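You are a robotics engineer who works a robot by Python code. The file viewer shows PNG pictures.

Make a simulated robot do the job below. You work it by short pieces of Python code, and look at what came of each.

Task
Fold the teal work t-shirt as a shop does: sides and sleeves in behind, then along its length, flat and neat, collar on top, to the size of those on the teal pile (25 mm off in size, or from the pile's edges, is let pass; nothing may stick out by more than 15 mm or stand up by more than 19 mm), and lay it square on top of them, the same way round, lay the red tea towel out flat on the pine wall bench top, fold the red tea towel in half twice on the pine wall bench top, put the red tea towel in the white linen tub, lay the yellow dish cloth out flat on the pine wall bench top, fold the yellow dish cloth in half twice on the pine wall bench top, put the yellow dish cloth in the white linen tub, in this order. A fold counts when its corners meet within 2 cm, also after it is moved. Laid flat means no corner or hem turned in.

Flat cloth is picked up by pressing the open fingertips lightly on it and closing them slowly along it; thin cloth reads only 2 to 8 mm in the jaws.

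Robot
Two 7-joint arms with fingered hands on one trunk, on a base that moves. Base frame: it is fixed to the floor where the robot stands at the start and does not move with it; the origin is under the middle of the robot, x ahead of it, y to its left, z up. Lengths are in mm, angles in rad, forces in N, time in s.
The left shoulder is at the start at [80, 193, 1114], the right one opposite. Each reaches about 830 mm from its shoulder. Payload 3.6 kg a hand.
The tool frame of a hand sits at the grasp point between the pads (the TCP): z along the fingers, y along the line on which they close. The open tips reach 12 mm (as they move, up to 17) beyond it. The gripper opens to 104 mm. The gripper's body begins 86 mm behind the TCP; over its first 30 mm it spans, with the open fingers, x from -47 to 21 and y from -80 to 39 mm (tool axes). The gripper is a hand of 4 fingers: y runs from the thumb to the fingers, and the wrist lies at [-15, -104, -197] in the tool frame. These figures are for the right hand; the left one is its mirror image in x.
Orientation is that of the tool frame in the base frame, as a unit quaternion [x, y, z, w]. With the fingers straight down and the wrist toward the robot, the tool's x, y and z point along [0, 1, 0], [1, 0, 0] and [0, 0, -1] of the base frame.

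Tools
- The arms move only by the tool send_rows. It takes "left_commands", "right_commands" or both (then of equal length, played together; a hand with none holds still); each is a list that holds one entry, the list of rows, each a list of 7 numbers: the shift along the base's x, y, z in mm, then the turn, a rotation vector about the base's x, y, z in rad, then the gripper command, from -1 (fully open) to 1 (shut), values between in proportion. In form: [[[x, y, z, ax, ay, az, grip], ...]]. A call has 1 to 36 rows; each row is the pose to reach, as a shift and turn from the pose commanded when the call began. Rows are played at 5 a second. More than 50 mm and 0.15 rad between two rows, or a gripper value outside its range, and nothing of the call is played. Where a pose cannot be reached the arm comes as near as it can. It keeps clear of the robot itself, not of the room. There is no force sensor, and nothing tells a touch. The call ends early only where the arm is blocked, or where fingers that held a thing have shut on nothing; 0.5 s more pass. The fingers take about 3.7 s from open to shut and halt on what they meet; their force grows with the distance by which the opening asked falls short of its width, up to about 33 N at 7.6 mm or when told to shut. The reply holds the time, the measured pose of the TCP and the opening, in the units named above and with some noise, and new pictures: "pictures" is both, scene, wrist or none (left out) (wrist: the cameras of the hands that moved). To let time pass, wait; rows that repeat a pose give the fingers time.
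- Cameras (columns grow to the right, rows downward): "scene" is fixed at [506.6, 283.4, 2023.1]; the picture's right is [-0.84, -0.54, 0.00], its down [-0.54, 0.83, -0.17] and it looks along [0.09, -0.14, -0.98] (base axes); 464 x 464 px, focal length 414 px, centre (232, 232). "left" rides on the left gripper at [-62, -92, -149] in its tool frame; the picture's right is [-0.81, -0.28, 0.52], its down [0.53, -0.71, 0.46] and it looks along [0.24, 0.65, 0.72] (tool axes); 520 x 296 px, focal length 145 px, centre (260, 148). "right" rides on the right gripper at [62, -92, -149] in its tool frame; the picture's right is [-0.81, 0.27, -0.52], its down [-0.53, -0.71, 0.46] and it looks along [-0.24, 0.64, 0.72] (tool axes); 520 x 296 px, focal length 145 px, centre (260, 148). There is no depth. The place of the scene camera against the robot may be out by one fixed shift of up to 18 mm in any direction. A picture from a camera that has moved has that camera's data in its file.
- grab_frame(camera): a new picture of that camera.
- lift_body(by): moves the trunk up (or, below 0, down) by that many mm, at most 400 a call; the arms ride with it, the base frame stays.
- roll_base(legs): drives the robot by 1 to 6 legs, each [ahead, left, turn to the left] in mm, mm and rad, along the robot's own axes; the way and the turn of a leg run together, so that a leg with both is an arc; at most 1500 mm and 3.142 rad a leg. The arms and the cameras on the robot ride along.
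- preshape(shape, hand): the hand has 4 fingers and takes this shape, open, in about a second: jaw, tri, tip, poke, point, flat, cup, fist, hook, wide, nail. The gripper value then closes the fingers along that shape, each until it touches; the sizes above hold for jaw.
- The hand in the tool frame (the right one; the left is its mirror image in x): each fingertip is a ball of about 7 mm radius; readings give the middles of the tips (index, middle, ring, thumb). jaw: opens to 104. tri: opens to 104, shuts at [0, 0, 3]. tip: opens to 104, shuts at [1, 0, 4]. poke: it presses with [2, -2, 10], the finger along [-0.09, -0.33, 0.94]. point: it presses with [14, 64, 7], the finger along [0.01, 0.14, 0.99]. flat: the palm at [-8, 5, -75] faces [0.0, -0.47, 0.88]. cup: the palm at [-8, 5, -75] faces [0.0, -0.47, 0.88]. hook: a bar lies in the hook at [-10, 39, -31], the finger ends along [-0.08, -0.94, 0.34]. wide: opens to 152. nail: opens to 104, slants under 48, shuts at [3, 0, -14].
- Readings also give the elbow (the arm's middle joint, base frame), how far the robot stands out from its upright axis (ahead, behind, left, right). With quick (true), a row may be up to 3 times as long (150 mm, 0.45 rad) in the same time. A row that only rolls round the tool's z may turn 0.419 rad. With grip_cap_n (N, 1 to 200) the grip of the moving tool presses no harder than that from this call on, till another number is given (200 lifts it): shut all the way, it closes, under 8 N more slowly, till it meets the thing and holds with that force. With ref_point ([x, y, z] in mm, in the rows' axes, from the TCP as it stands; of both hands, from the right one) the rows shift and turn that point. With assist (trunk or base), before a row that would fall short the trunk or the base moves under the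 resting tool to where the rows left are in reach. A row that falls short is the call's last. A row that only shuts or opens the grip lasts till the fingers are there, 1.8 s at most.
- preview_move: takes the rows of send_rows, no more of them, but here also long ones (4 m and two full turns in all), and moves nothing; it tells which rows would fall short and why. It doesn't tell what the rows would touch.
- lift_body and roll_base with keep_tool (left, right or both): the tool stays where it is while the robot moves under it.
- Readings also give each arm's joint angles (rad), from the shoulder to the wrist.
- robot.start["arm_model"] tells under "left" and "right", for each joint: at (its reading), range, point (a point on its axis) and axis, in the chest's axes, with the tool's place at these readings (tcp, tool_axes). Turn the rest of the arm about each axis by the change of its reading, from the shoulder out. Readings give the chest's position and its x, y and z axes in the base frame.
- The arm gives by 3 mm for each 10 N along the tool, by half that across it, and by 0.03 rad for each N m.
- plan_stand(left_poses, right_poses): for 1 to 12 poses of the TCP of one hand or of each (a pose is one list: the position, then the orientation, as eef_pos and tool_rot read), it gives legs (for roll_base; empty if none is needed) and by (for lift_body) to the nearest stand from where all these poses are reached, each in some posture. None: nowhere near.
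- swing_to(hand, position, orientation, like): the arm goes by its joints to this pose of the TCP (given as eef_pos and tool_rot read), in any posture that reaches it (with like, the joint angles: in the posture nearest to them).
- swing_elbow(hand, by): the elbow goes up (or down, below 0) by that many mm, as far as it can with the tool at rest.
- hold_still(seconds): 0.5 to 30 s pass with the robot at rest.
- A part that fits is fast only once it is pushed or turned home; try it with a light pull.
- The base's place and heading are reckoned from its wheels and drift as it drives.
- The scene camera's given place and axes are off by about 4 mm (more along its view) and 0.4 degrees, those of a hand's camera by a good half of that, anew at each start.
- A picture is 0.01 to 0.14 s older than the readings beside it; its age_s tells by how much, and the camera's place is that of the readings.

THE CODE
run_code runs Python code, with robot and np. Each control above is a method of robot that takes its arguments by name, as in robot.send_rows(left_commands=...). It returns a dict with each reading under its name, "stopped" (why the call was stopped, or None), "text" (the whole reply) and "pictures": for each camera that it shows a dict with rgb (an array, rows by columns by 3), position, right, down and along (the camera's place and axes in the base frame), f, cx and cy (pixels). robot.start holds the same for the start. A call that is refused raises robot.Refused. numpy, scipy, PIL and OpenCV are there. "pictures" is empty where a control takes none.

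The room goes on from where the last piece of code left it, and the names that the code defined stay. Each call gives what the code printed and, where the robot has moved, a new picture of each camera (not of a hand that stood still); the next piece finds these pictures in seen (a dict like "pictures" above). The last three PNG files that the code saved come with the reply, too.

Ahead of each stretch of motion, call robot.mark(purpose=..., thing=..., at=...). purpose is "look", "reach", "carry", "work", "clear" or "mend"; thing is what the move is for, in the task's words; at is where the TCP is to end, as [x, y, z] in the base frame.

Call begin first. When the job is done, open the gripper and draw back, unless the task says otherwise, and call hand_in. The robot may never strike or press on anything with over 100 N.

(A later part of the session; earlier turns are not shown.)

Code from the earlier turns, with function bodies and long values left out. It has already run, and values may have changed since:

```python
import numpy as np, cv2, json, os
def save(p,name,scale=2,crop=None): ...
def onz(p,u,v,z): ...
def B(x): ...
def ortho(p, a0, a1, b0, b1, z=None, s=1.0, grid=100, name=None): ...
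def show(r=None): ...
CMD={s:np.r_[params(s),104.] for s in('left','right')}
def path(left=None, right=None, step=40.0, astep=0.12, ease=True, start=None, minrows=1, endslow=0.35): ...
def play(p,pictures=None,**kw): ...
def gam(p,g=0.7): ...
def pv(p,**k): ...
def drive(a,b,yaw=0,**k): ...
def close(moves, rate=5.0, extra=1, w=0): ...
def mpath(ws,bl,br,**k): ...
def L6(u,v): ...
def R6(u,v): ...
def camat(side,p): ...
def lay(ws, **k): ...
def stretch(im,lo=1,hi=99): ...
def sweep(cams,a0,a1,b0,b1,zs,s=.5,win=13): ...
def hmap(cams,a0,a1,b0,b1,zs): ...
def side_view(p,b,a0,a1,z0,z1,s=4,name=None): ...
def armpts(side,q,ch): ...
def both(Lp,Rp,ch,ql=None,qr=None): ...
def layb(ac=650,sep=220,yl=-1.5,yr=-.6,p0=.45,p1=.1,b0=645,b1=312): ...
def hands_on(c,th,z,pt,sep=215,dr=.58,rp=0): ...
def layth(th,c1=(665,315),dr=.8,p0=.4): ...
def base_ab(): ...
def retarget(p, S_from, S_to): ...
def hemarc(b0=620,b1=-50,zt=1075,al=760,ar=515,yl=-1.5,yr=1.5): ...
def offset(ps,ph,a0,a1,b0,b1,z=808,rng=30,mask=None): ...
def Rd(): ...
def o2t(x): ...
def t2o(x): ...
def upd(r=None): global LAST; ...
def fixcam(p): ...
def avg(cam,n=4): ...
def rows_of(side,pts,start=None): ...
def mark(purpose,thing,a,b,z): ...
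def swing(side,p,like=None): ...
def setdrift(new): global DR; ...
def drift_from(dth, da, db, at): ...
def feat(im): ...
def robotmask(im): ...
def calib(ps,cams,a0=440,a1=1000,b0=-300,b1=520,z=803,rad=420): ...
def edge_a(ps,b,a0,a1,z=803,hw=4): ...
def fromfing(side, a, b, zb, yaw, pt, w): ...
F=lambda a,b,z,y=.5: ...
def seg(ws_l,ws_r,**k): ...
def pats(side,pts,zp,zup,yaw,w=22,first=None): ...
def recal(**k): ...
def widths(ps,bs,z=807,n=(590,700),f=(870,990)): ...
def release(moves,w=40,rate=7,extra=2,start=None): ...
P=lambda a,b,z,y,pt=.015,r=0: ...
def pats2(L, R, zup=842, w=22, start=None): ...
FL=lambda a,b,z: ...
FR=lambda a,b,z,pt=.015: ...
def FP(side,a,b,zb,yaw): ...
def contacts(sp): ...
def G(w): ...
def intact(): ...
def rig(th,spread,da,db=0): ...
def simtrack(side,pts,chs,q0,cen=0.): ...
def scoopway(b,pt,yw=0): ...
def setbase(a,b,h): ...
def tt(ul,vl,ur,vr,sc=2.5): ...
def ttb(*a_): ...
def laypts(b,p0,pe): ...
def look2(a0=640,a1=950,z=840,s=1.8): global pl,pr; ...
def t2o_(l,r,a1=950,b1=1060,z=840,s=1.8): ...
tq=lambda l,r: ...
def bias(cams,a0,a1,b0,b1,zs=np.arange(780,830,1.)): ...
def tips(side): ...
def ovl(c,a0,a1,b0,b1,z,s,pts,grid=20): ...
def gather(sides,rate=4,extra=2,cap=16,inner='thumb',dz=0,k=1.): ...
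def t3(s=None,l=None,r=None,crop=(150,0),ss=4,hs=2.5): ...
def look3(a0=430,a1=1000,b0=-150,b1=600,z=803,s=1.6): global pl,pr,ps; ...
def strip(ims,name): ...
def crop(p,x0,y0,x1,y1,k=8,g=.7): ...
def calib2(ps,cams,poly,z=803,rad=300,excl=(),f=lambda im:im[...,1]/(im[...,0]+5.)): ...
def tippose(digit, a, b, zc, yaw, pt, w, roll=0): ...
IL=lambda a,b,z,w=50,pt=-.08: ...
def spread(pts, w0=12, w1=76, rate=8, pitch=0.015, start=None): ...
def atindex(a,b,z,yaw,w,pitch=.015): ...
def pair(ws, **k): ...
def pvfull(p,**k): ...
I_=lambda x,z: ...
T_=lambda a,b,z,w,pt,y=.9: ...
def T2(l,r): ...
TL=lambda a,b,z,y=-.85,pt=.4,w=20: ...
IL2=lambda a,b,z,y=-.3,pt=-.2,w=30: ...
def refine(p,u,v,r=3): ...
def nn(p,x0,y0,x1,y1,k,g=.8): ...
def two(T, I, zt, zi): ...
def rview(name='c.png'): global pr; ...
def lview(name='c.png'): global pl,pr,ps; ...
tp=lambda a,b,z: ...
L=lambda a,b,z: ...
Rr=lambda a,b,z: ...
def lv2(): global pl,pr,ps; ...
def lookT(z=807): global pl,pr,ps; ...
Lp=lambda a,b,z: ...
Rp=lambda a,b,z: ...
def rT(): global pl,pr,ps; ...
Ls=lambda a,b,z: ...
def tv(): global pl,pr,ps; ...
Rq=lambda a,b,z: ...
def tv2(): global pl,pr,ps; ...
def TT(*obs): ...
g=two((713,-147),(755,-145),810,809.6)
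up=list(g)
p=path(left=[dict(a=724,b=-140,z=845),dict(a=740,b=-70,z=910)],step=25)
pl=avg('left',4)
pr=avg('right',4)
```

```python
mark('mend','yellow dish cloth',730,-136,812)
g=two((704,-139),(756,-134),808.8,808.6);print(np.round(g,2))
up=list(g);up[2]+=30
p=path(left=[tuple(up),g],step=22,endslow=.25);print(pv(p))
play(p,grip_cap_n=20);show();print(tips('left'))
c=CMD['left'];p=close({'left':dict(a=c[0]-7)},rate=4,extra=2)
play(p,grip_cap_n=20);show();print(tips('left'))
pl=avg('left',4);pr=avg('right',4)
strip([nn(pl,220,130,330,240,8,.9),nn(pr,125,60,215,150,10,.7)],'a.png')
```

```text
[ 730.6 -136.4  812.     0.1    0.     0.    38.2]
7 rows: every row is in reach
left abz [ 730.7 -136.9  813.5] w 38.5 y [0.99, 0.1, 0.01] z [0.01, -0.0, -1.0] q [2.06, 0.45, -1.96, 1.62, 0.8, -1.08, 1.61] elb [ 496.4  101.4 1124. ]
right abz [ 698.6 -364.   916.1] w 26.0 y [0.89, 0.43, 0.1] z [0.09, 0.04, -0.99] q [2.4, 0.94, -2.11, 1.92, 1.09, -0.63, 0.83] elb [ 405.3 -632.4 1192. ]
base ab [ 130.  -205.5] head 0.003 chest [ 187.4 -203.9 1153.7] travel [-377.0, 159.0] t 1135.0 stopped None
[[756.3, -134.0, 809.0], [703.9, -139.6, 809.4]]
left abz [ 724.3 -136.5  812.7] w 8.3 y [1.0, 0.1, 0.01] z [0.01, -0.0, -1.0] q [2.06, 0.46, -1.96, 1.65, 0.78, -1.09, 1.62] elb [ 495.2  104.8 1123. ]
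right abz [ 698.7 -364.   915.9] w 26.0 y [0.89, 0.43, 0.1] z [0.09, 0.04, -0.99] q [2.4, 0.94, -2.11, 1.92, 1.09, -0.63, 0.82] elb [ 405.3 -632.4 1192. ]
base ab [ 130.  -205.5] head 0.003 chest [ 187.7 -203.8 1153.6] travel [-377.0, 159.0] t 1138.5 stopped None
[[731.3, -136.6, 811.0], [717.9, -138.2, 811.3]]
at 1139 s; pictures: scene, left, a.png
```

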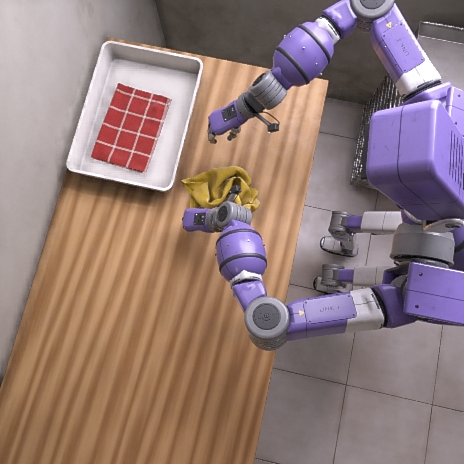

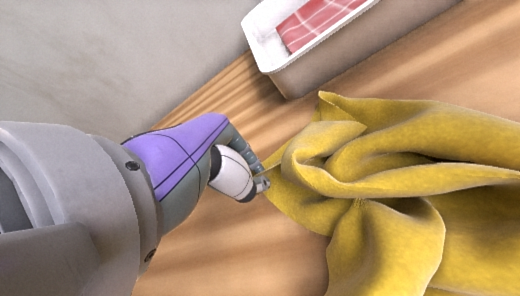

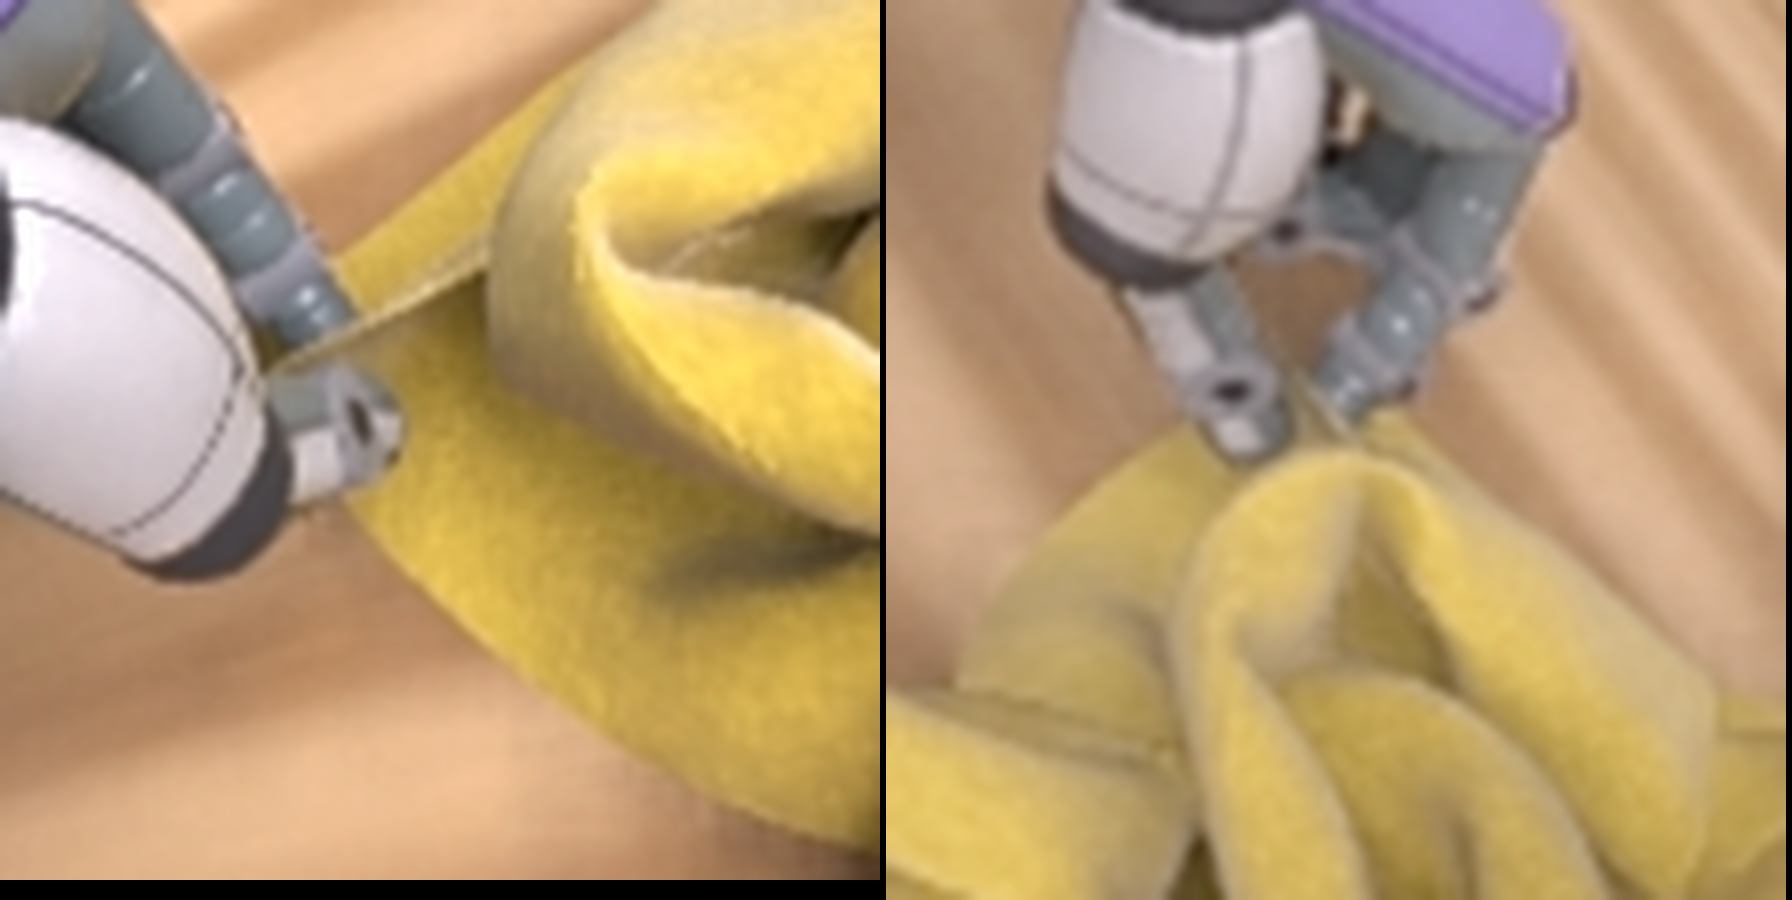

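```python
mark('work','yellow dish cloth',770,20,960)
p=path(left=[dict(a=727,b=-132,z=850),dict(a=750,b=-70,z=925),dict(a=770,b=20,z=960,yaw=0,pitch=.1)],step=28);print(pv(p));play(p);show()
pl=avg('left',4);pr=avg('right',4);ps=avg('scene',6)
strip([nn(pl,200,60,520,296,3,.9),nn(pr,20,0,280,230,3.2,.7)],'a.png')
ortho(gam(ps,.9),500,860,-380,100,z=815,s=2.5,grid=50,name='o.png')
```

```text
11 rows: every row is in reach
left abz [770.   20.  960.2] w 8.3 y [1.0, 0.0, 0.1] z [0.1, 0.0, -1.0] q [2.33, 0.88, -1.89, 1.68, 1.08, -0.93, 1.02] elb [ 420.6  211.  1187. ]
right abz [ 698.8 -364.1  915.8] w 26.0 y [0.89, 0.43, 0.1] z [0.09, 0.04, -0.99] q [2.4, 0.94, -2.11, 1.92, 1.09, -0.63, 0.83] elb [ 406.3 -632.6 1192. ]
base ab [ 130.  -205.5] head 0.003 chest [ 187.6 -203.9 1154.5] travel [-377.0, 159.0] t 1141.3 stopped None
at 1141 s; pictures: scene, left, a.png, o.png
```

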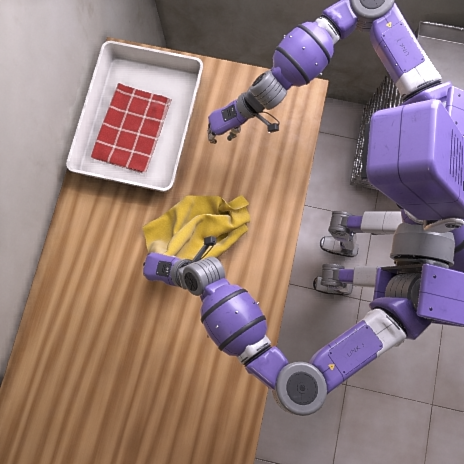

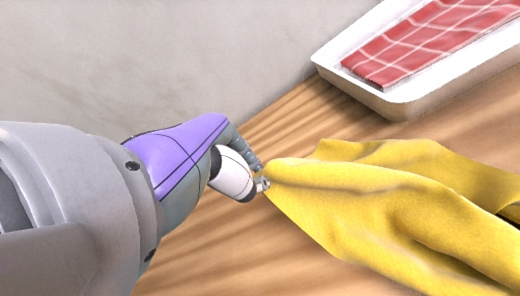

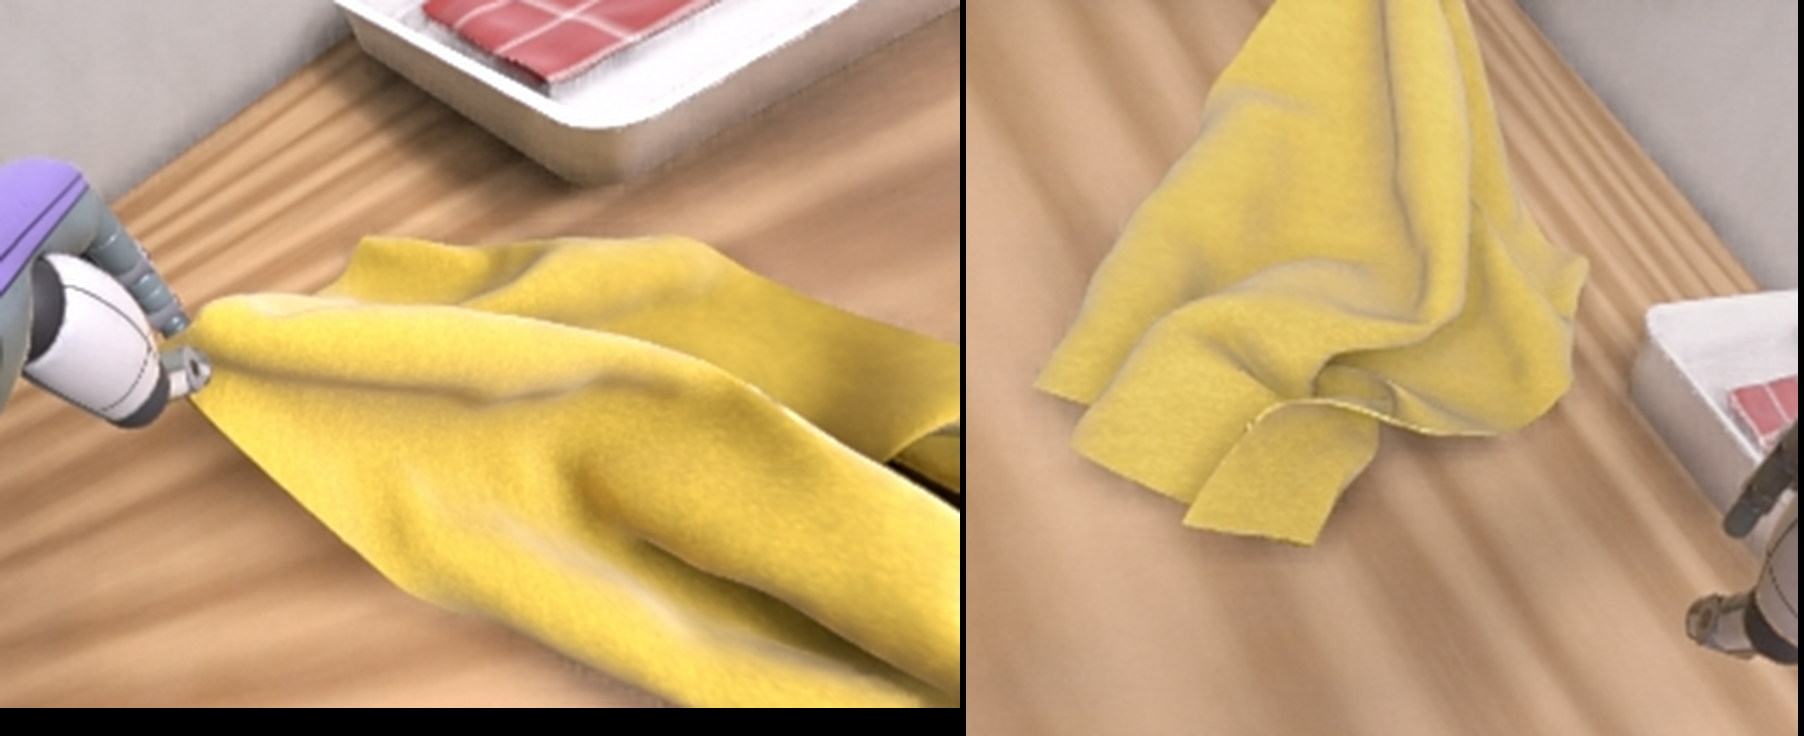

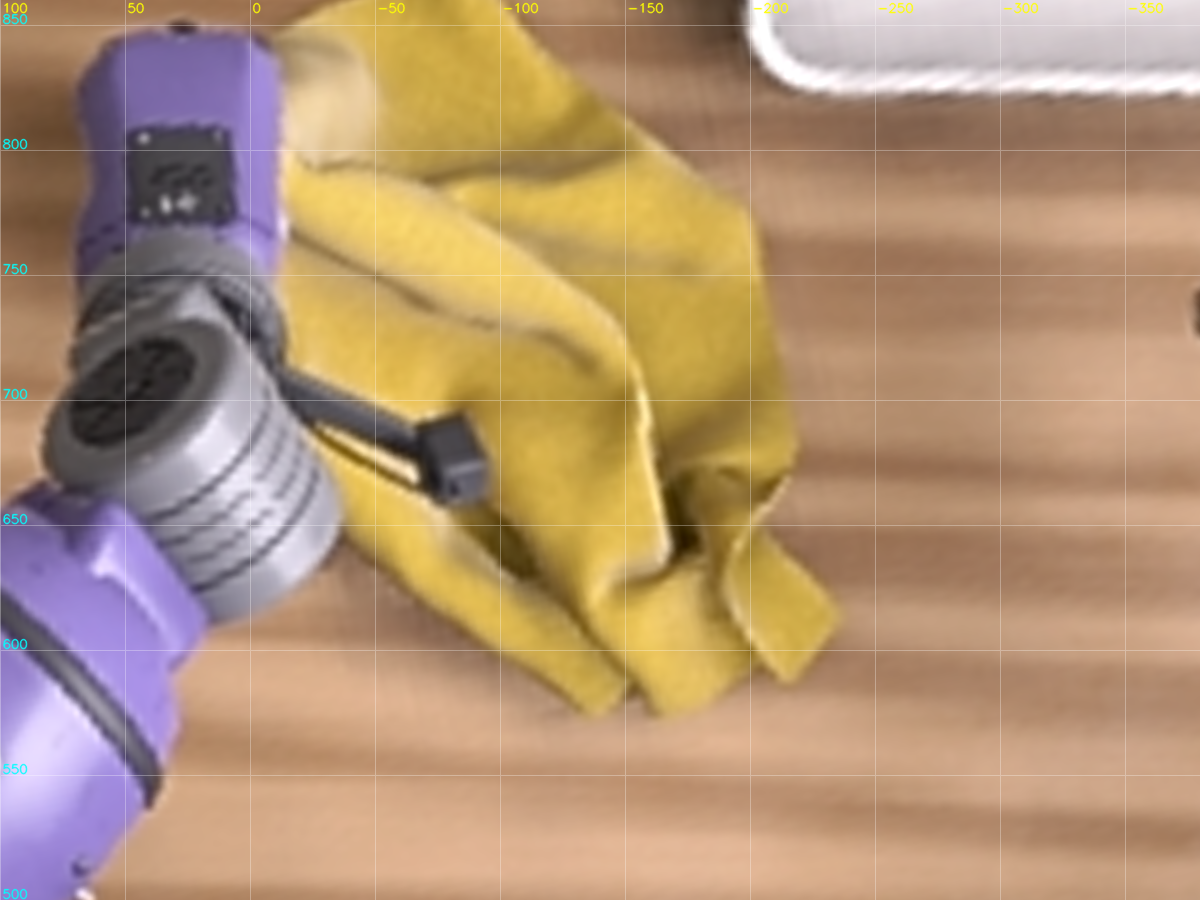

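```python
mark('carry','yellow dish cloth',650,380,865)
r=drive(130,110,0);show()
p=path(left=[dict(a=715,b=365,z=915,yaw=.5,pitch=.05),dict(a=650,b=380,z=865,yaw=.95,pitch=0)],right=[dict(a=660,b=-35,z=905,yaw=.3,pitch=.05),dict(a=625,b=-20,z=890,yaw=.1,pitch=0,w=30)],step=35)
print(pv(p))
pl=avg('left',4);pr=avg('right',4);ps=avg('scene',6)
ortho(gam(ps,.9),500,920,-100,420,z=810,s=2.2,grid=50,name='o.png');save(gam(pr,.8),'r.png',2.5)
```

```text
left abz [768.1 338.1 960.3] w 8.3 y [1.0, 0.0, 0.1] z [0.1, 0.0, -1.0] q [2.33, 0.87, -1.89, 1.68, 1.08, -0.94, 1.02] elb [ 418.7  528.8 1187. ]
right abz [697.1 -45.8 915.9] w 26.0 y [0.89, 0.43, 0.1] z [0.09, 0.04, -0.99] q [2.4, 0.94, -2.11, 1.92, 1.09, -0.63, 0.83] elb [ 404.4 -314.9 1192. ]
base ab [127.1 111.9] head 0.005 chest [ 185.7  114.  1154.5] travel [-378.0, 158.0] t 1144.8 stopped None
10 rows: every row is in reach
at 1145 s; pictures: scene, right, left, o.png, r.png
```

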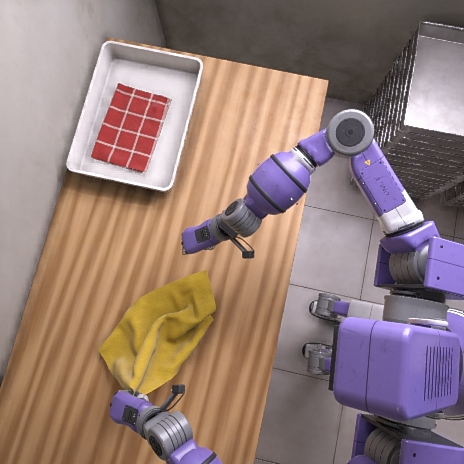

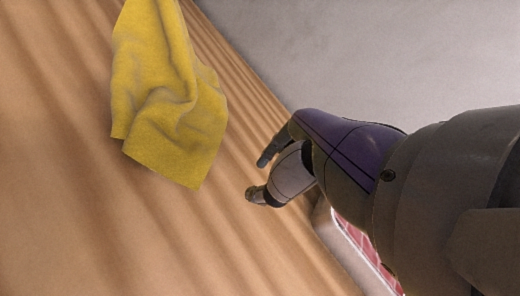

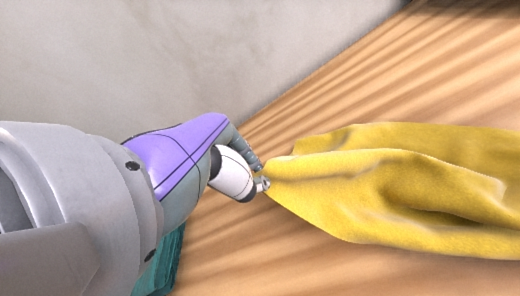

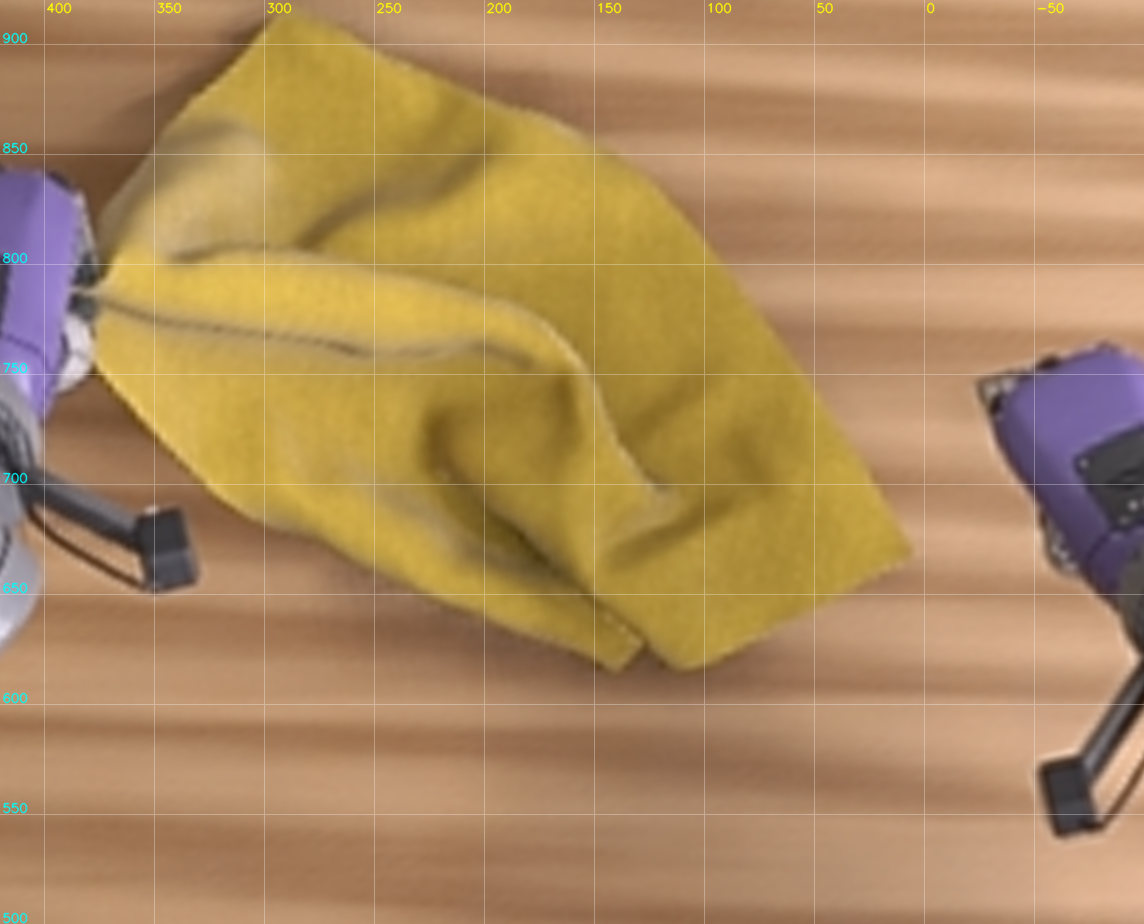

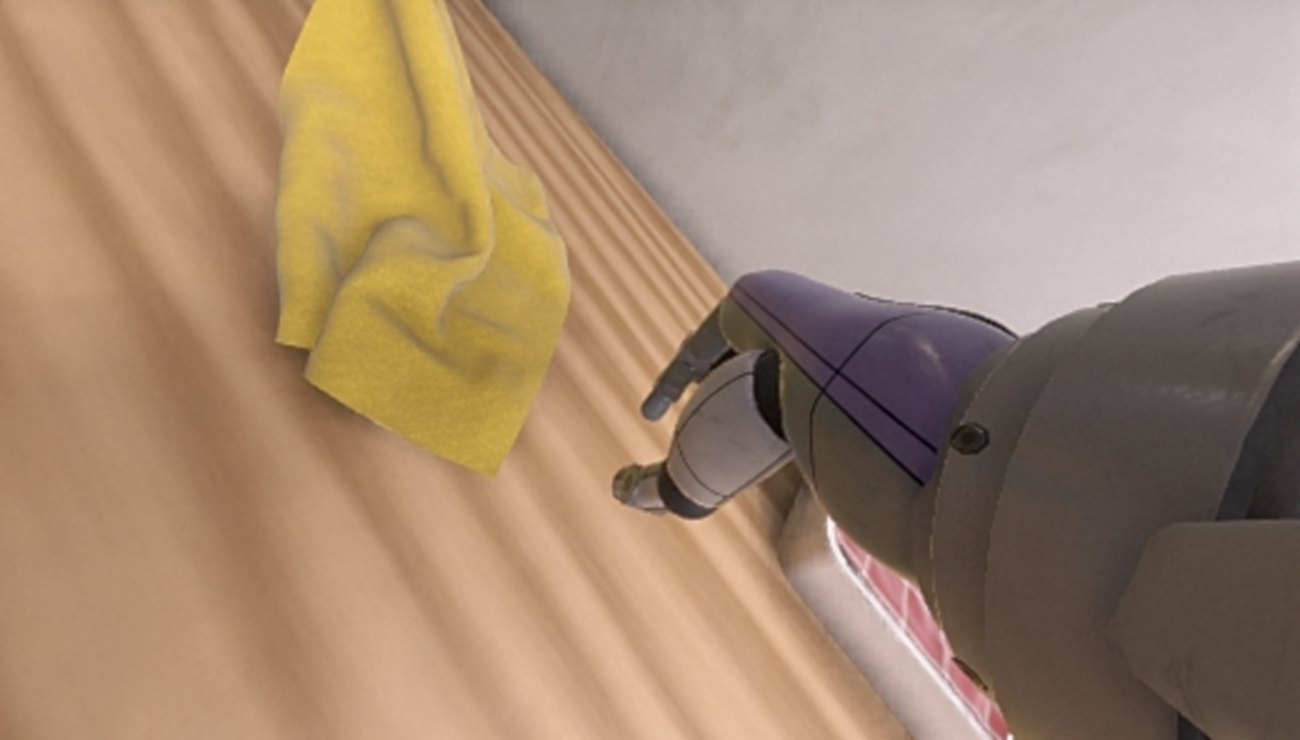

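```python
mark('work','yellow dish cloth',698,432,820)
p=path(left=[dict(a=738,b=385,z=895,yaw=.45,pitch=.05),dict(a=698,b=432,z=820,yaw=.86,pitch=0)],right=[dict(a=660,b=40,z=905,yaw=.45,pitch=.1),dict(a=630,b=110,z=880,yaw=.45,pitch=.2,w=34)],step=30)
print(pv(p));play(p);show()
pl=avg('left',4);pr=avg('right',4);ps=avg('scene',6)
ortho(gam(ps,.9),440,960,-30,520,z=803,s=2,grid=50,name='o.png');save(gam(pr,.8),'r.png',2.5);save(gam(pl,.9),'l.png',2.5)
```

```text
9 rows: every row is in reach
left abz [698.2 432.1 819.7] w 8.3 y [0.66, 0.76, 0.0] z [-0.0, 0.0, -1.0] q [2.09, 0.9, -1.97, 1.7, 0.84, -1.31, 1.9] elb [ 417.1  534.4 1132. ]
right abz [630.1 109.4 879.2] w 30.4 y [0.88, 0.43, 0.2] z [0.18, 0.09, -0.98] q [2.14, 0.62, -1.95, 2.14, 0.5, -1.01, 1.5] elb [ 474.3 -237.  1146. ]
base ab [127.1 112. ] head 0.005 chest [ 185.7  114.1 1154.8] travel [-378.0, 158.0] t 1147.9 stopped None
at 1148 s; pictures: scene, right, left, o.png, r.png, l.png
```

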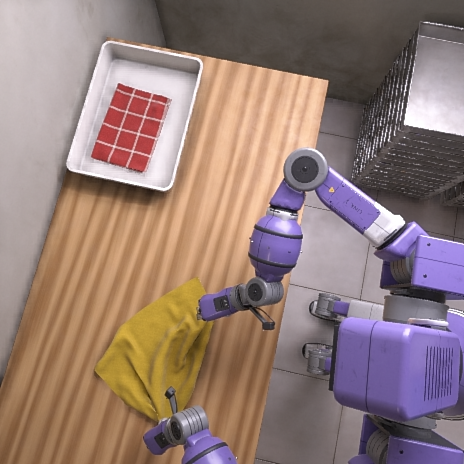

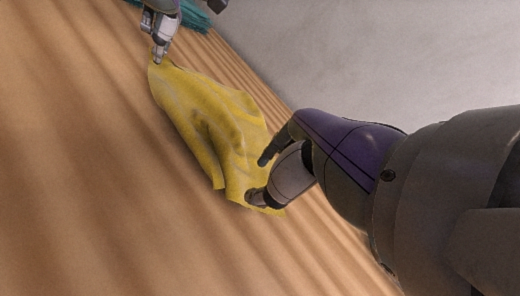

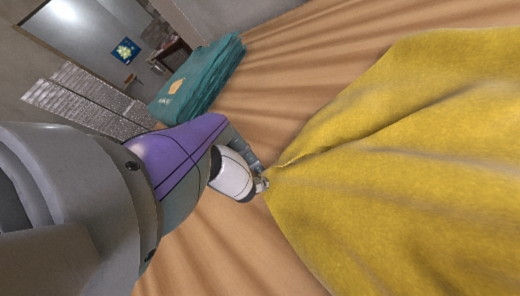

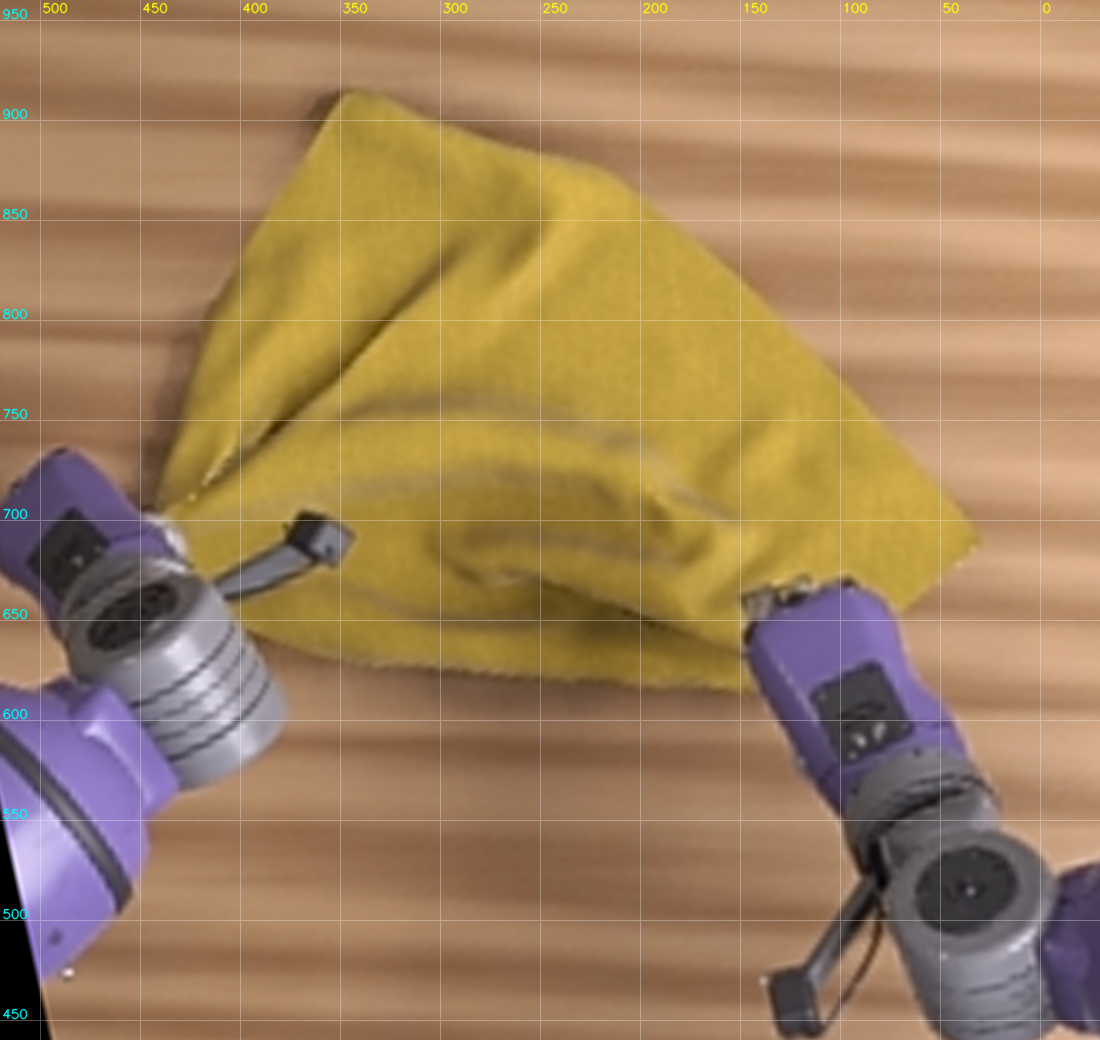

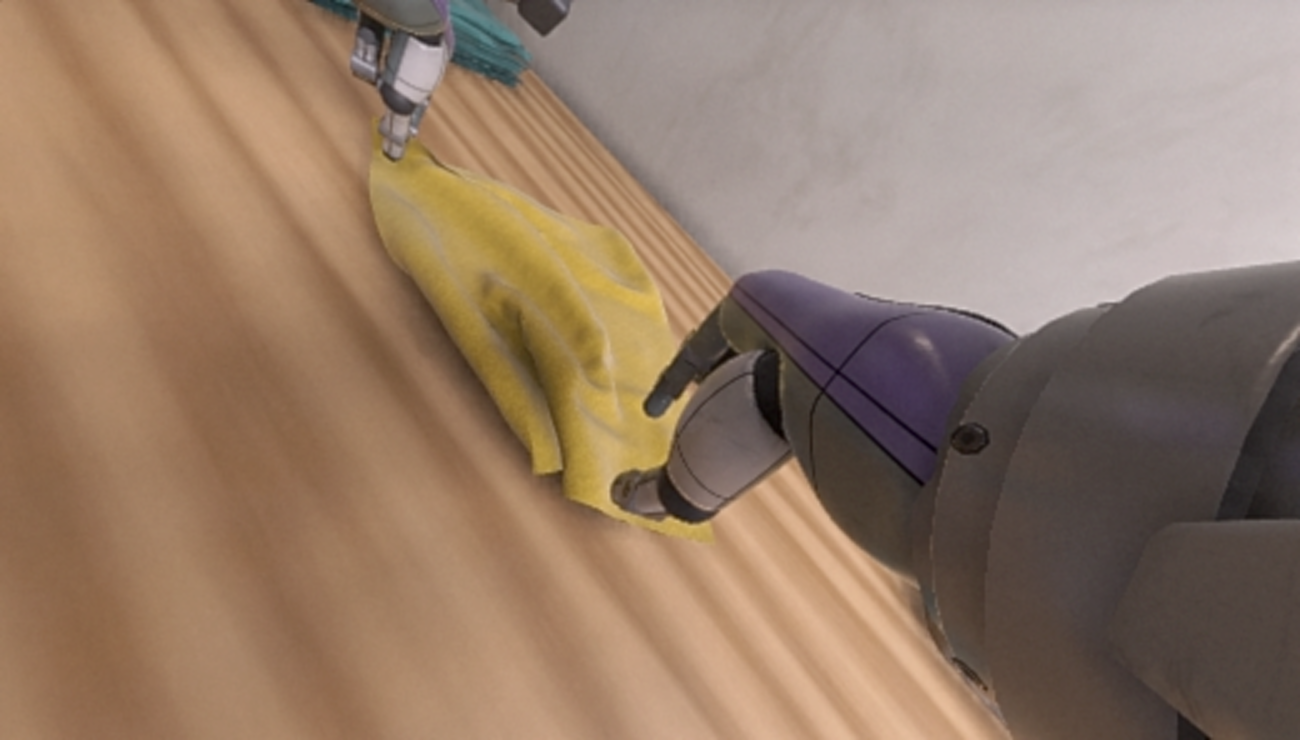

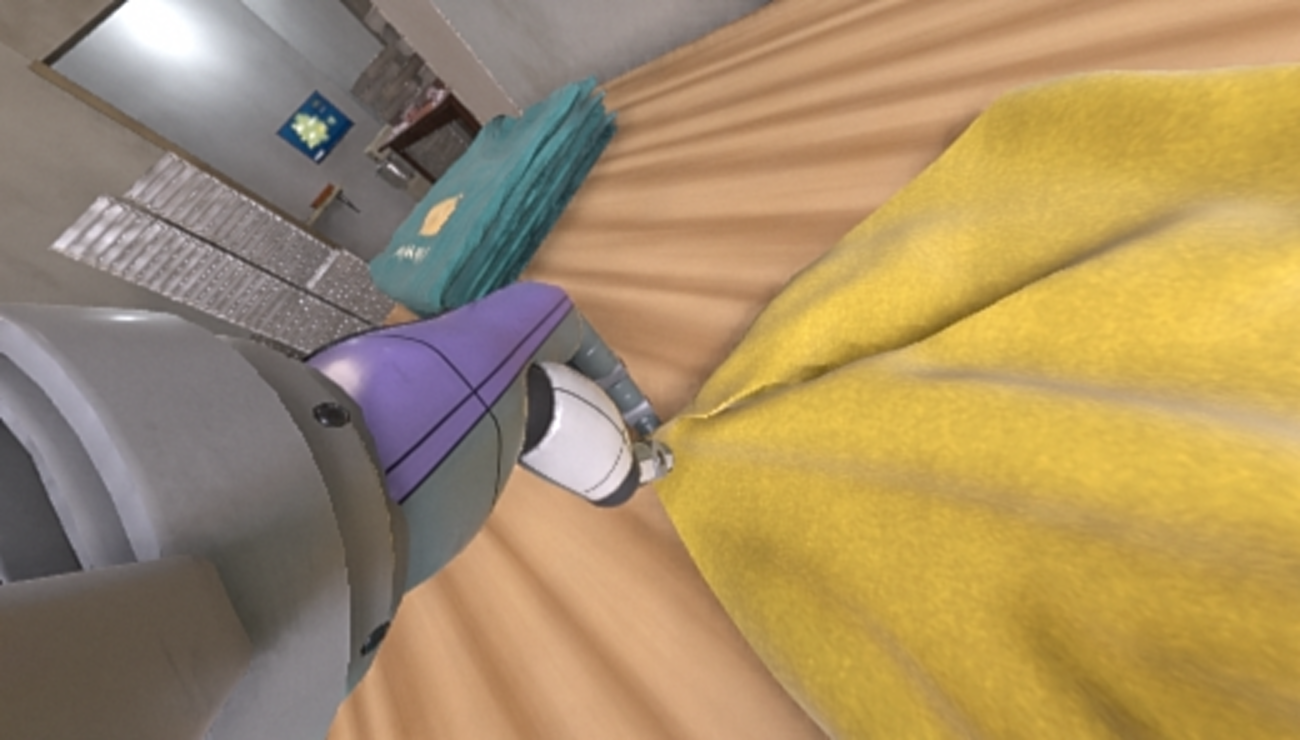

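```python
strip([ortho(gam(pr,.8),580,740,60,300,z=803,s=4,grid=20),ortho(gam(pl,.9),580,740,60,300,z=803,s=3,grid=20)],'o.png')
print(B(onz(pr,533/2.5,473/2.5,802)),B(onz(pr,712/2.5,543/2.5,802)))
```

```text
[616.5 138.1 802. ] [692.3  18.3 802. ]
at 1148 s; pictures: o.png
```

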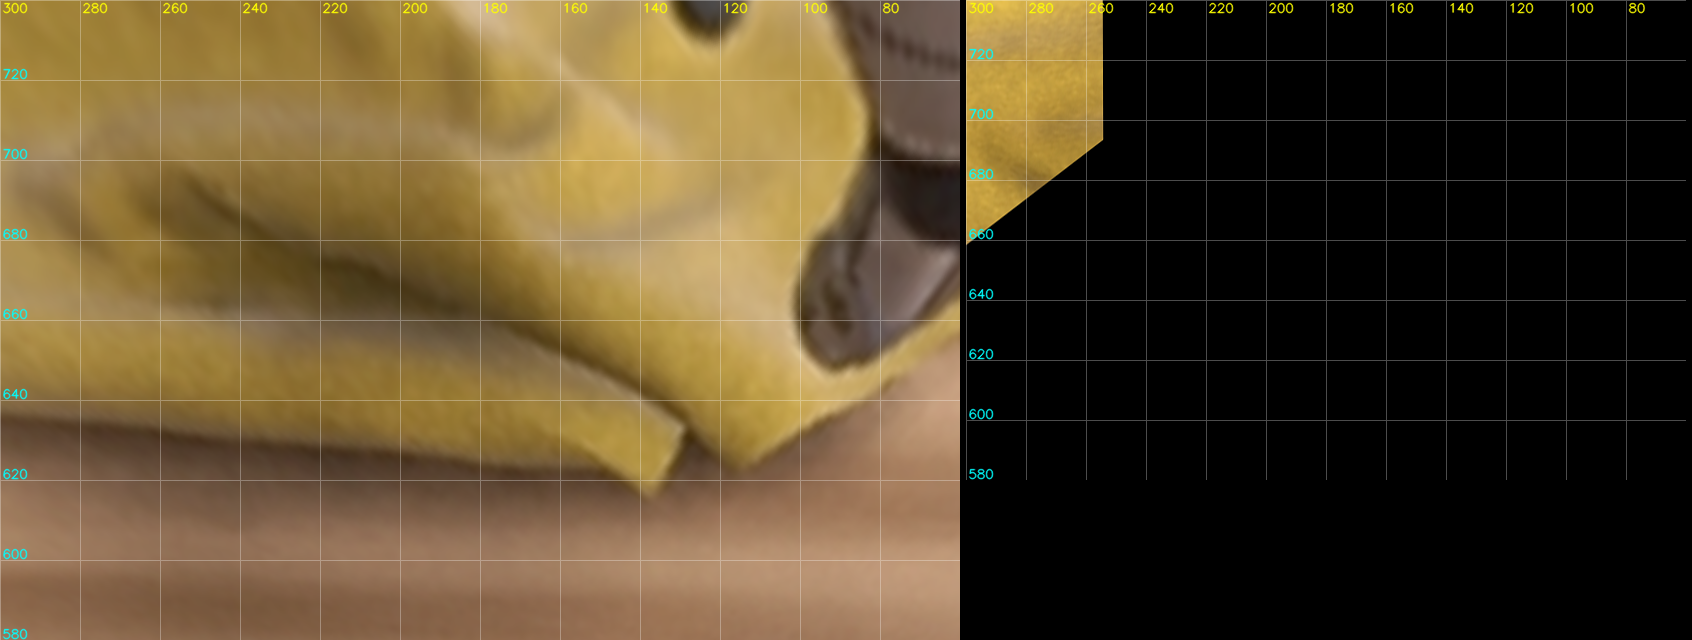

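```python
pr=avg('right',10)
strip([nn(pr,140,40,260,215,6,.7),nn(pr,190,145,245,205,16,.7)],'a.png')
```

```text
at 1148 s; pictures: a.png
```

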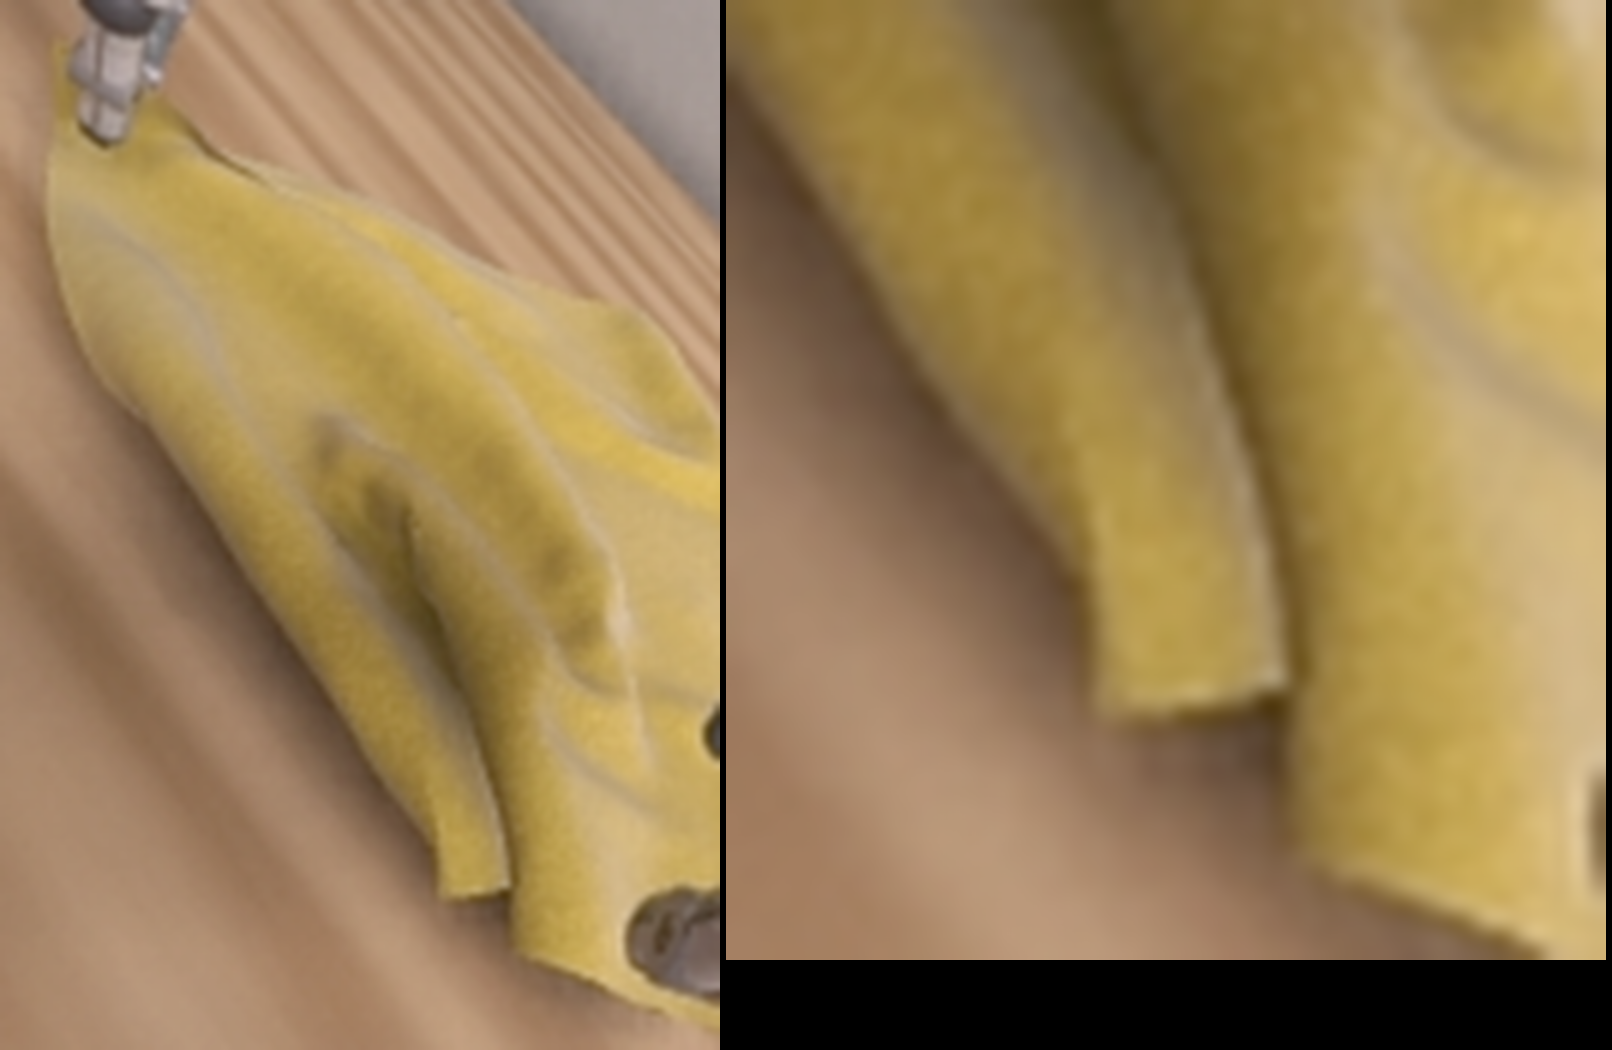

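```python
mark('work','yellow dish cloth',735,240,1195)
p=path(left=[dict(a=715,b=370,z=930,yaw=.6,pitch=.1),dict(a=730,b=280,z=1090,yaw=.3,pitch=.3),dict(a=735,b=240,z=1195,yaw=.1,pitch=.45)],
       right=[dict(a=610,b=80,z=890),dict(a=595,b=55,z=900,yaw=.35),dict(a=590,b=40,z=905,yaw=.3,pitch=.3)],step=38)
print(pv(p));play(p);show()
pl=avg('left',4);pr=avg('right',6);ps=avg('scene',6)
ortho(gam(ps,.9),500,960,-30,450,z=803,s=2,grid=50,name='o.png');save(gam(pr,.8),'r.png',2.5);save(gam(pl,.9),'l.png',2.5)
```

```text
13 rows: every row is in reach
left abz [ 734.8  240.1 1195.2] w 8.3 y [0.9, 0.09, 0.44] z [0.43, 0.04, -0.9] q [2.64, 0.71, -1.66, 1.88, 1.0, -1.37, 1.32] elb [ 420.7  489.  1277. ]
right abz [590.2  39.5 904.6] w 30.4 y [0.91, 0.28, 0.29] z [0.28, 0.09, -0.96] q [2.14, 0.87, -1.98, 2.44, 0.3, -1.21, 1.64] elb [ 426.1 -298.9 1145. ]
base ab [127.1 112. ] head 0.005 chest [ 185.7  114.3 1155.4] travel [-378.0, 158.0] t 1151.1 stopped None
at 1152 s; pictures: scene, right, left, o.png, r.png, l.png
```

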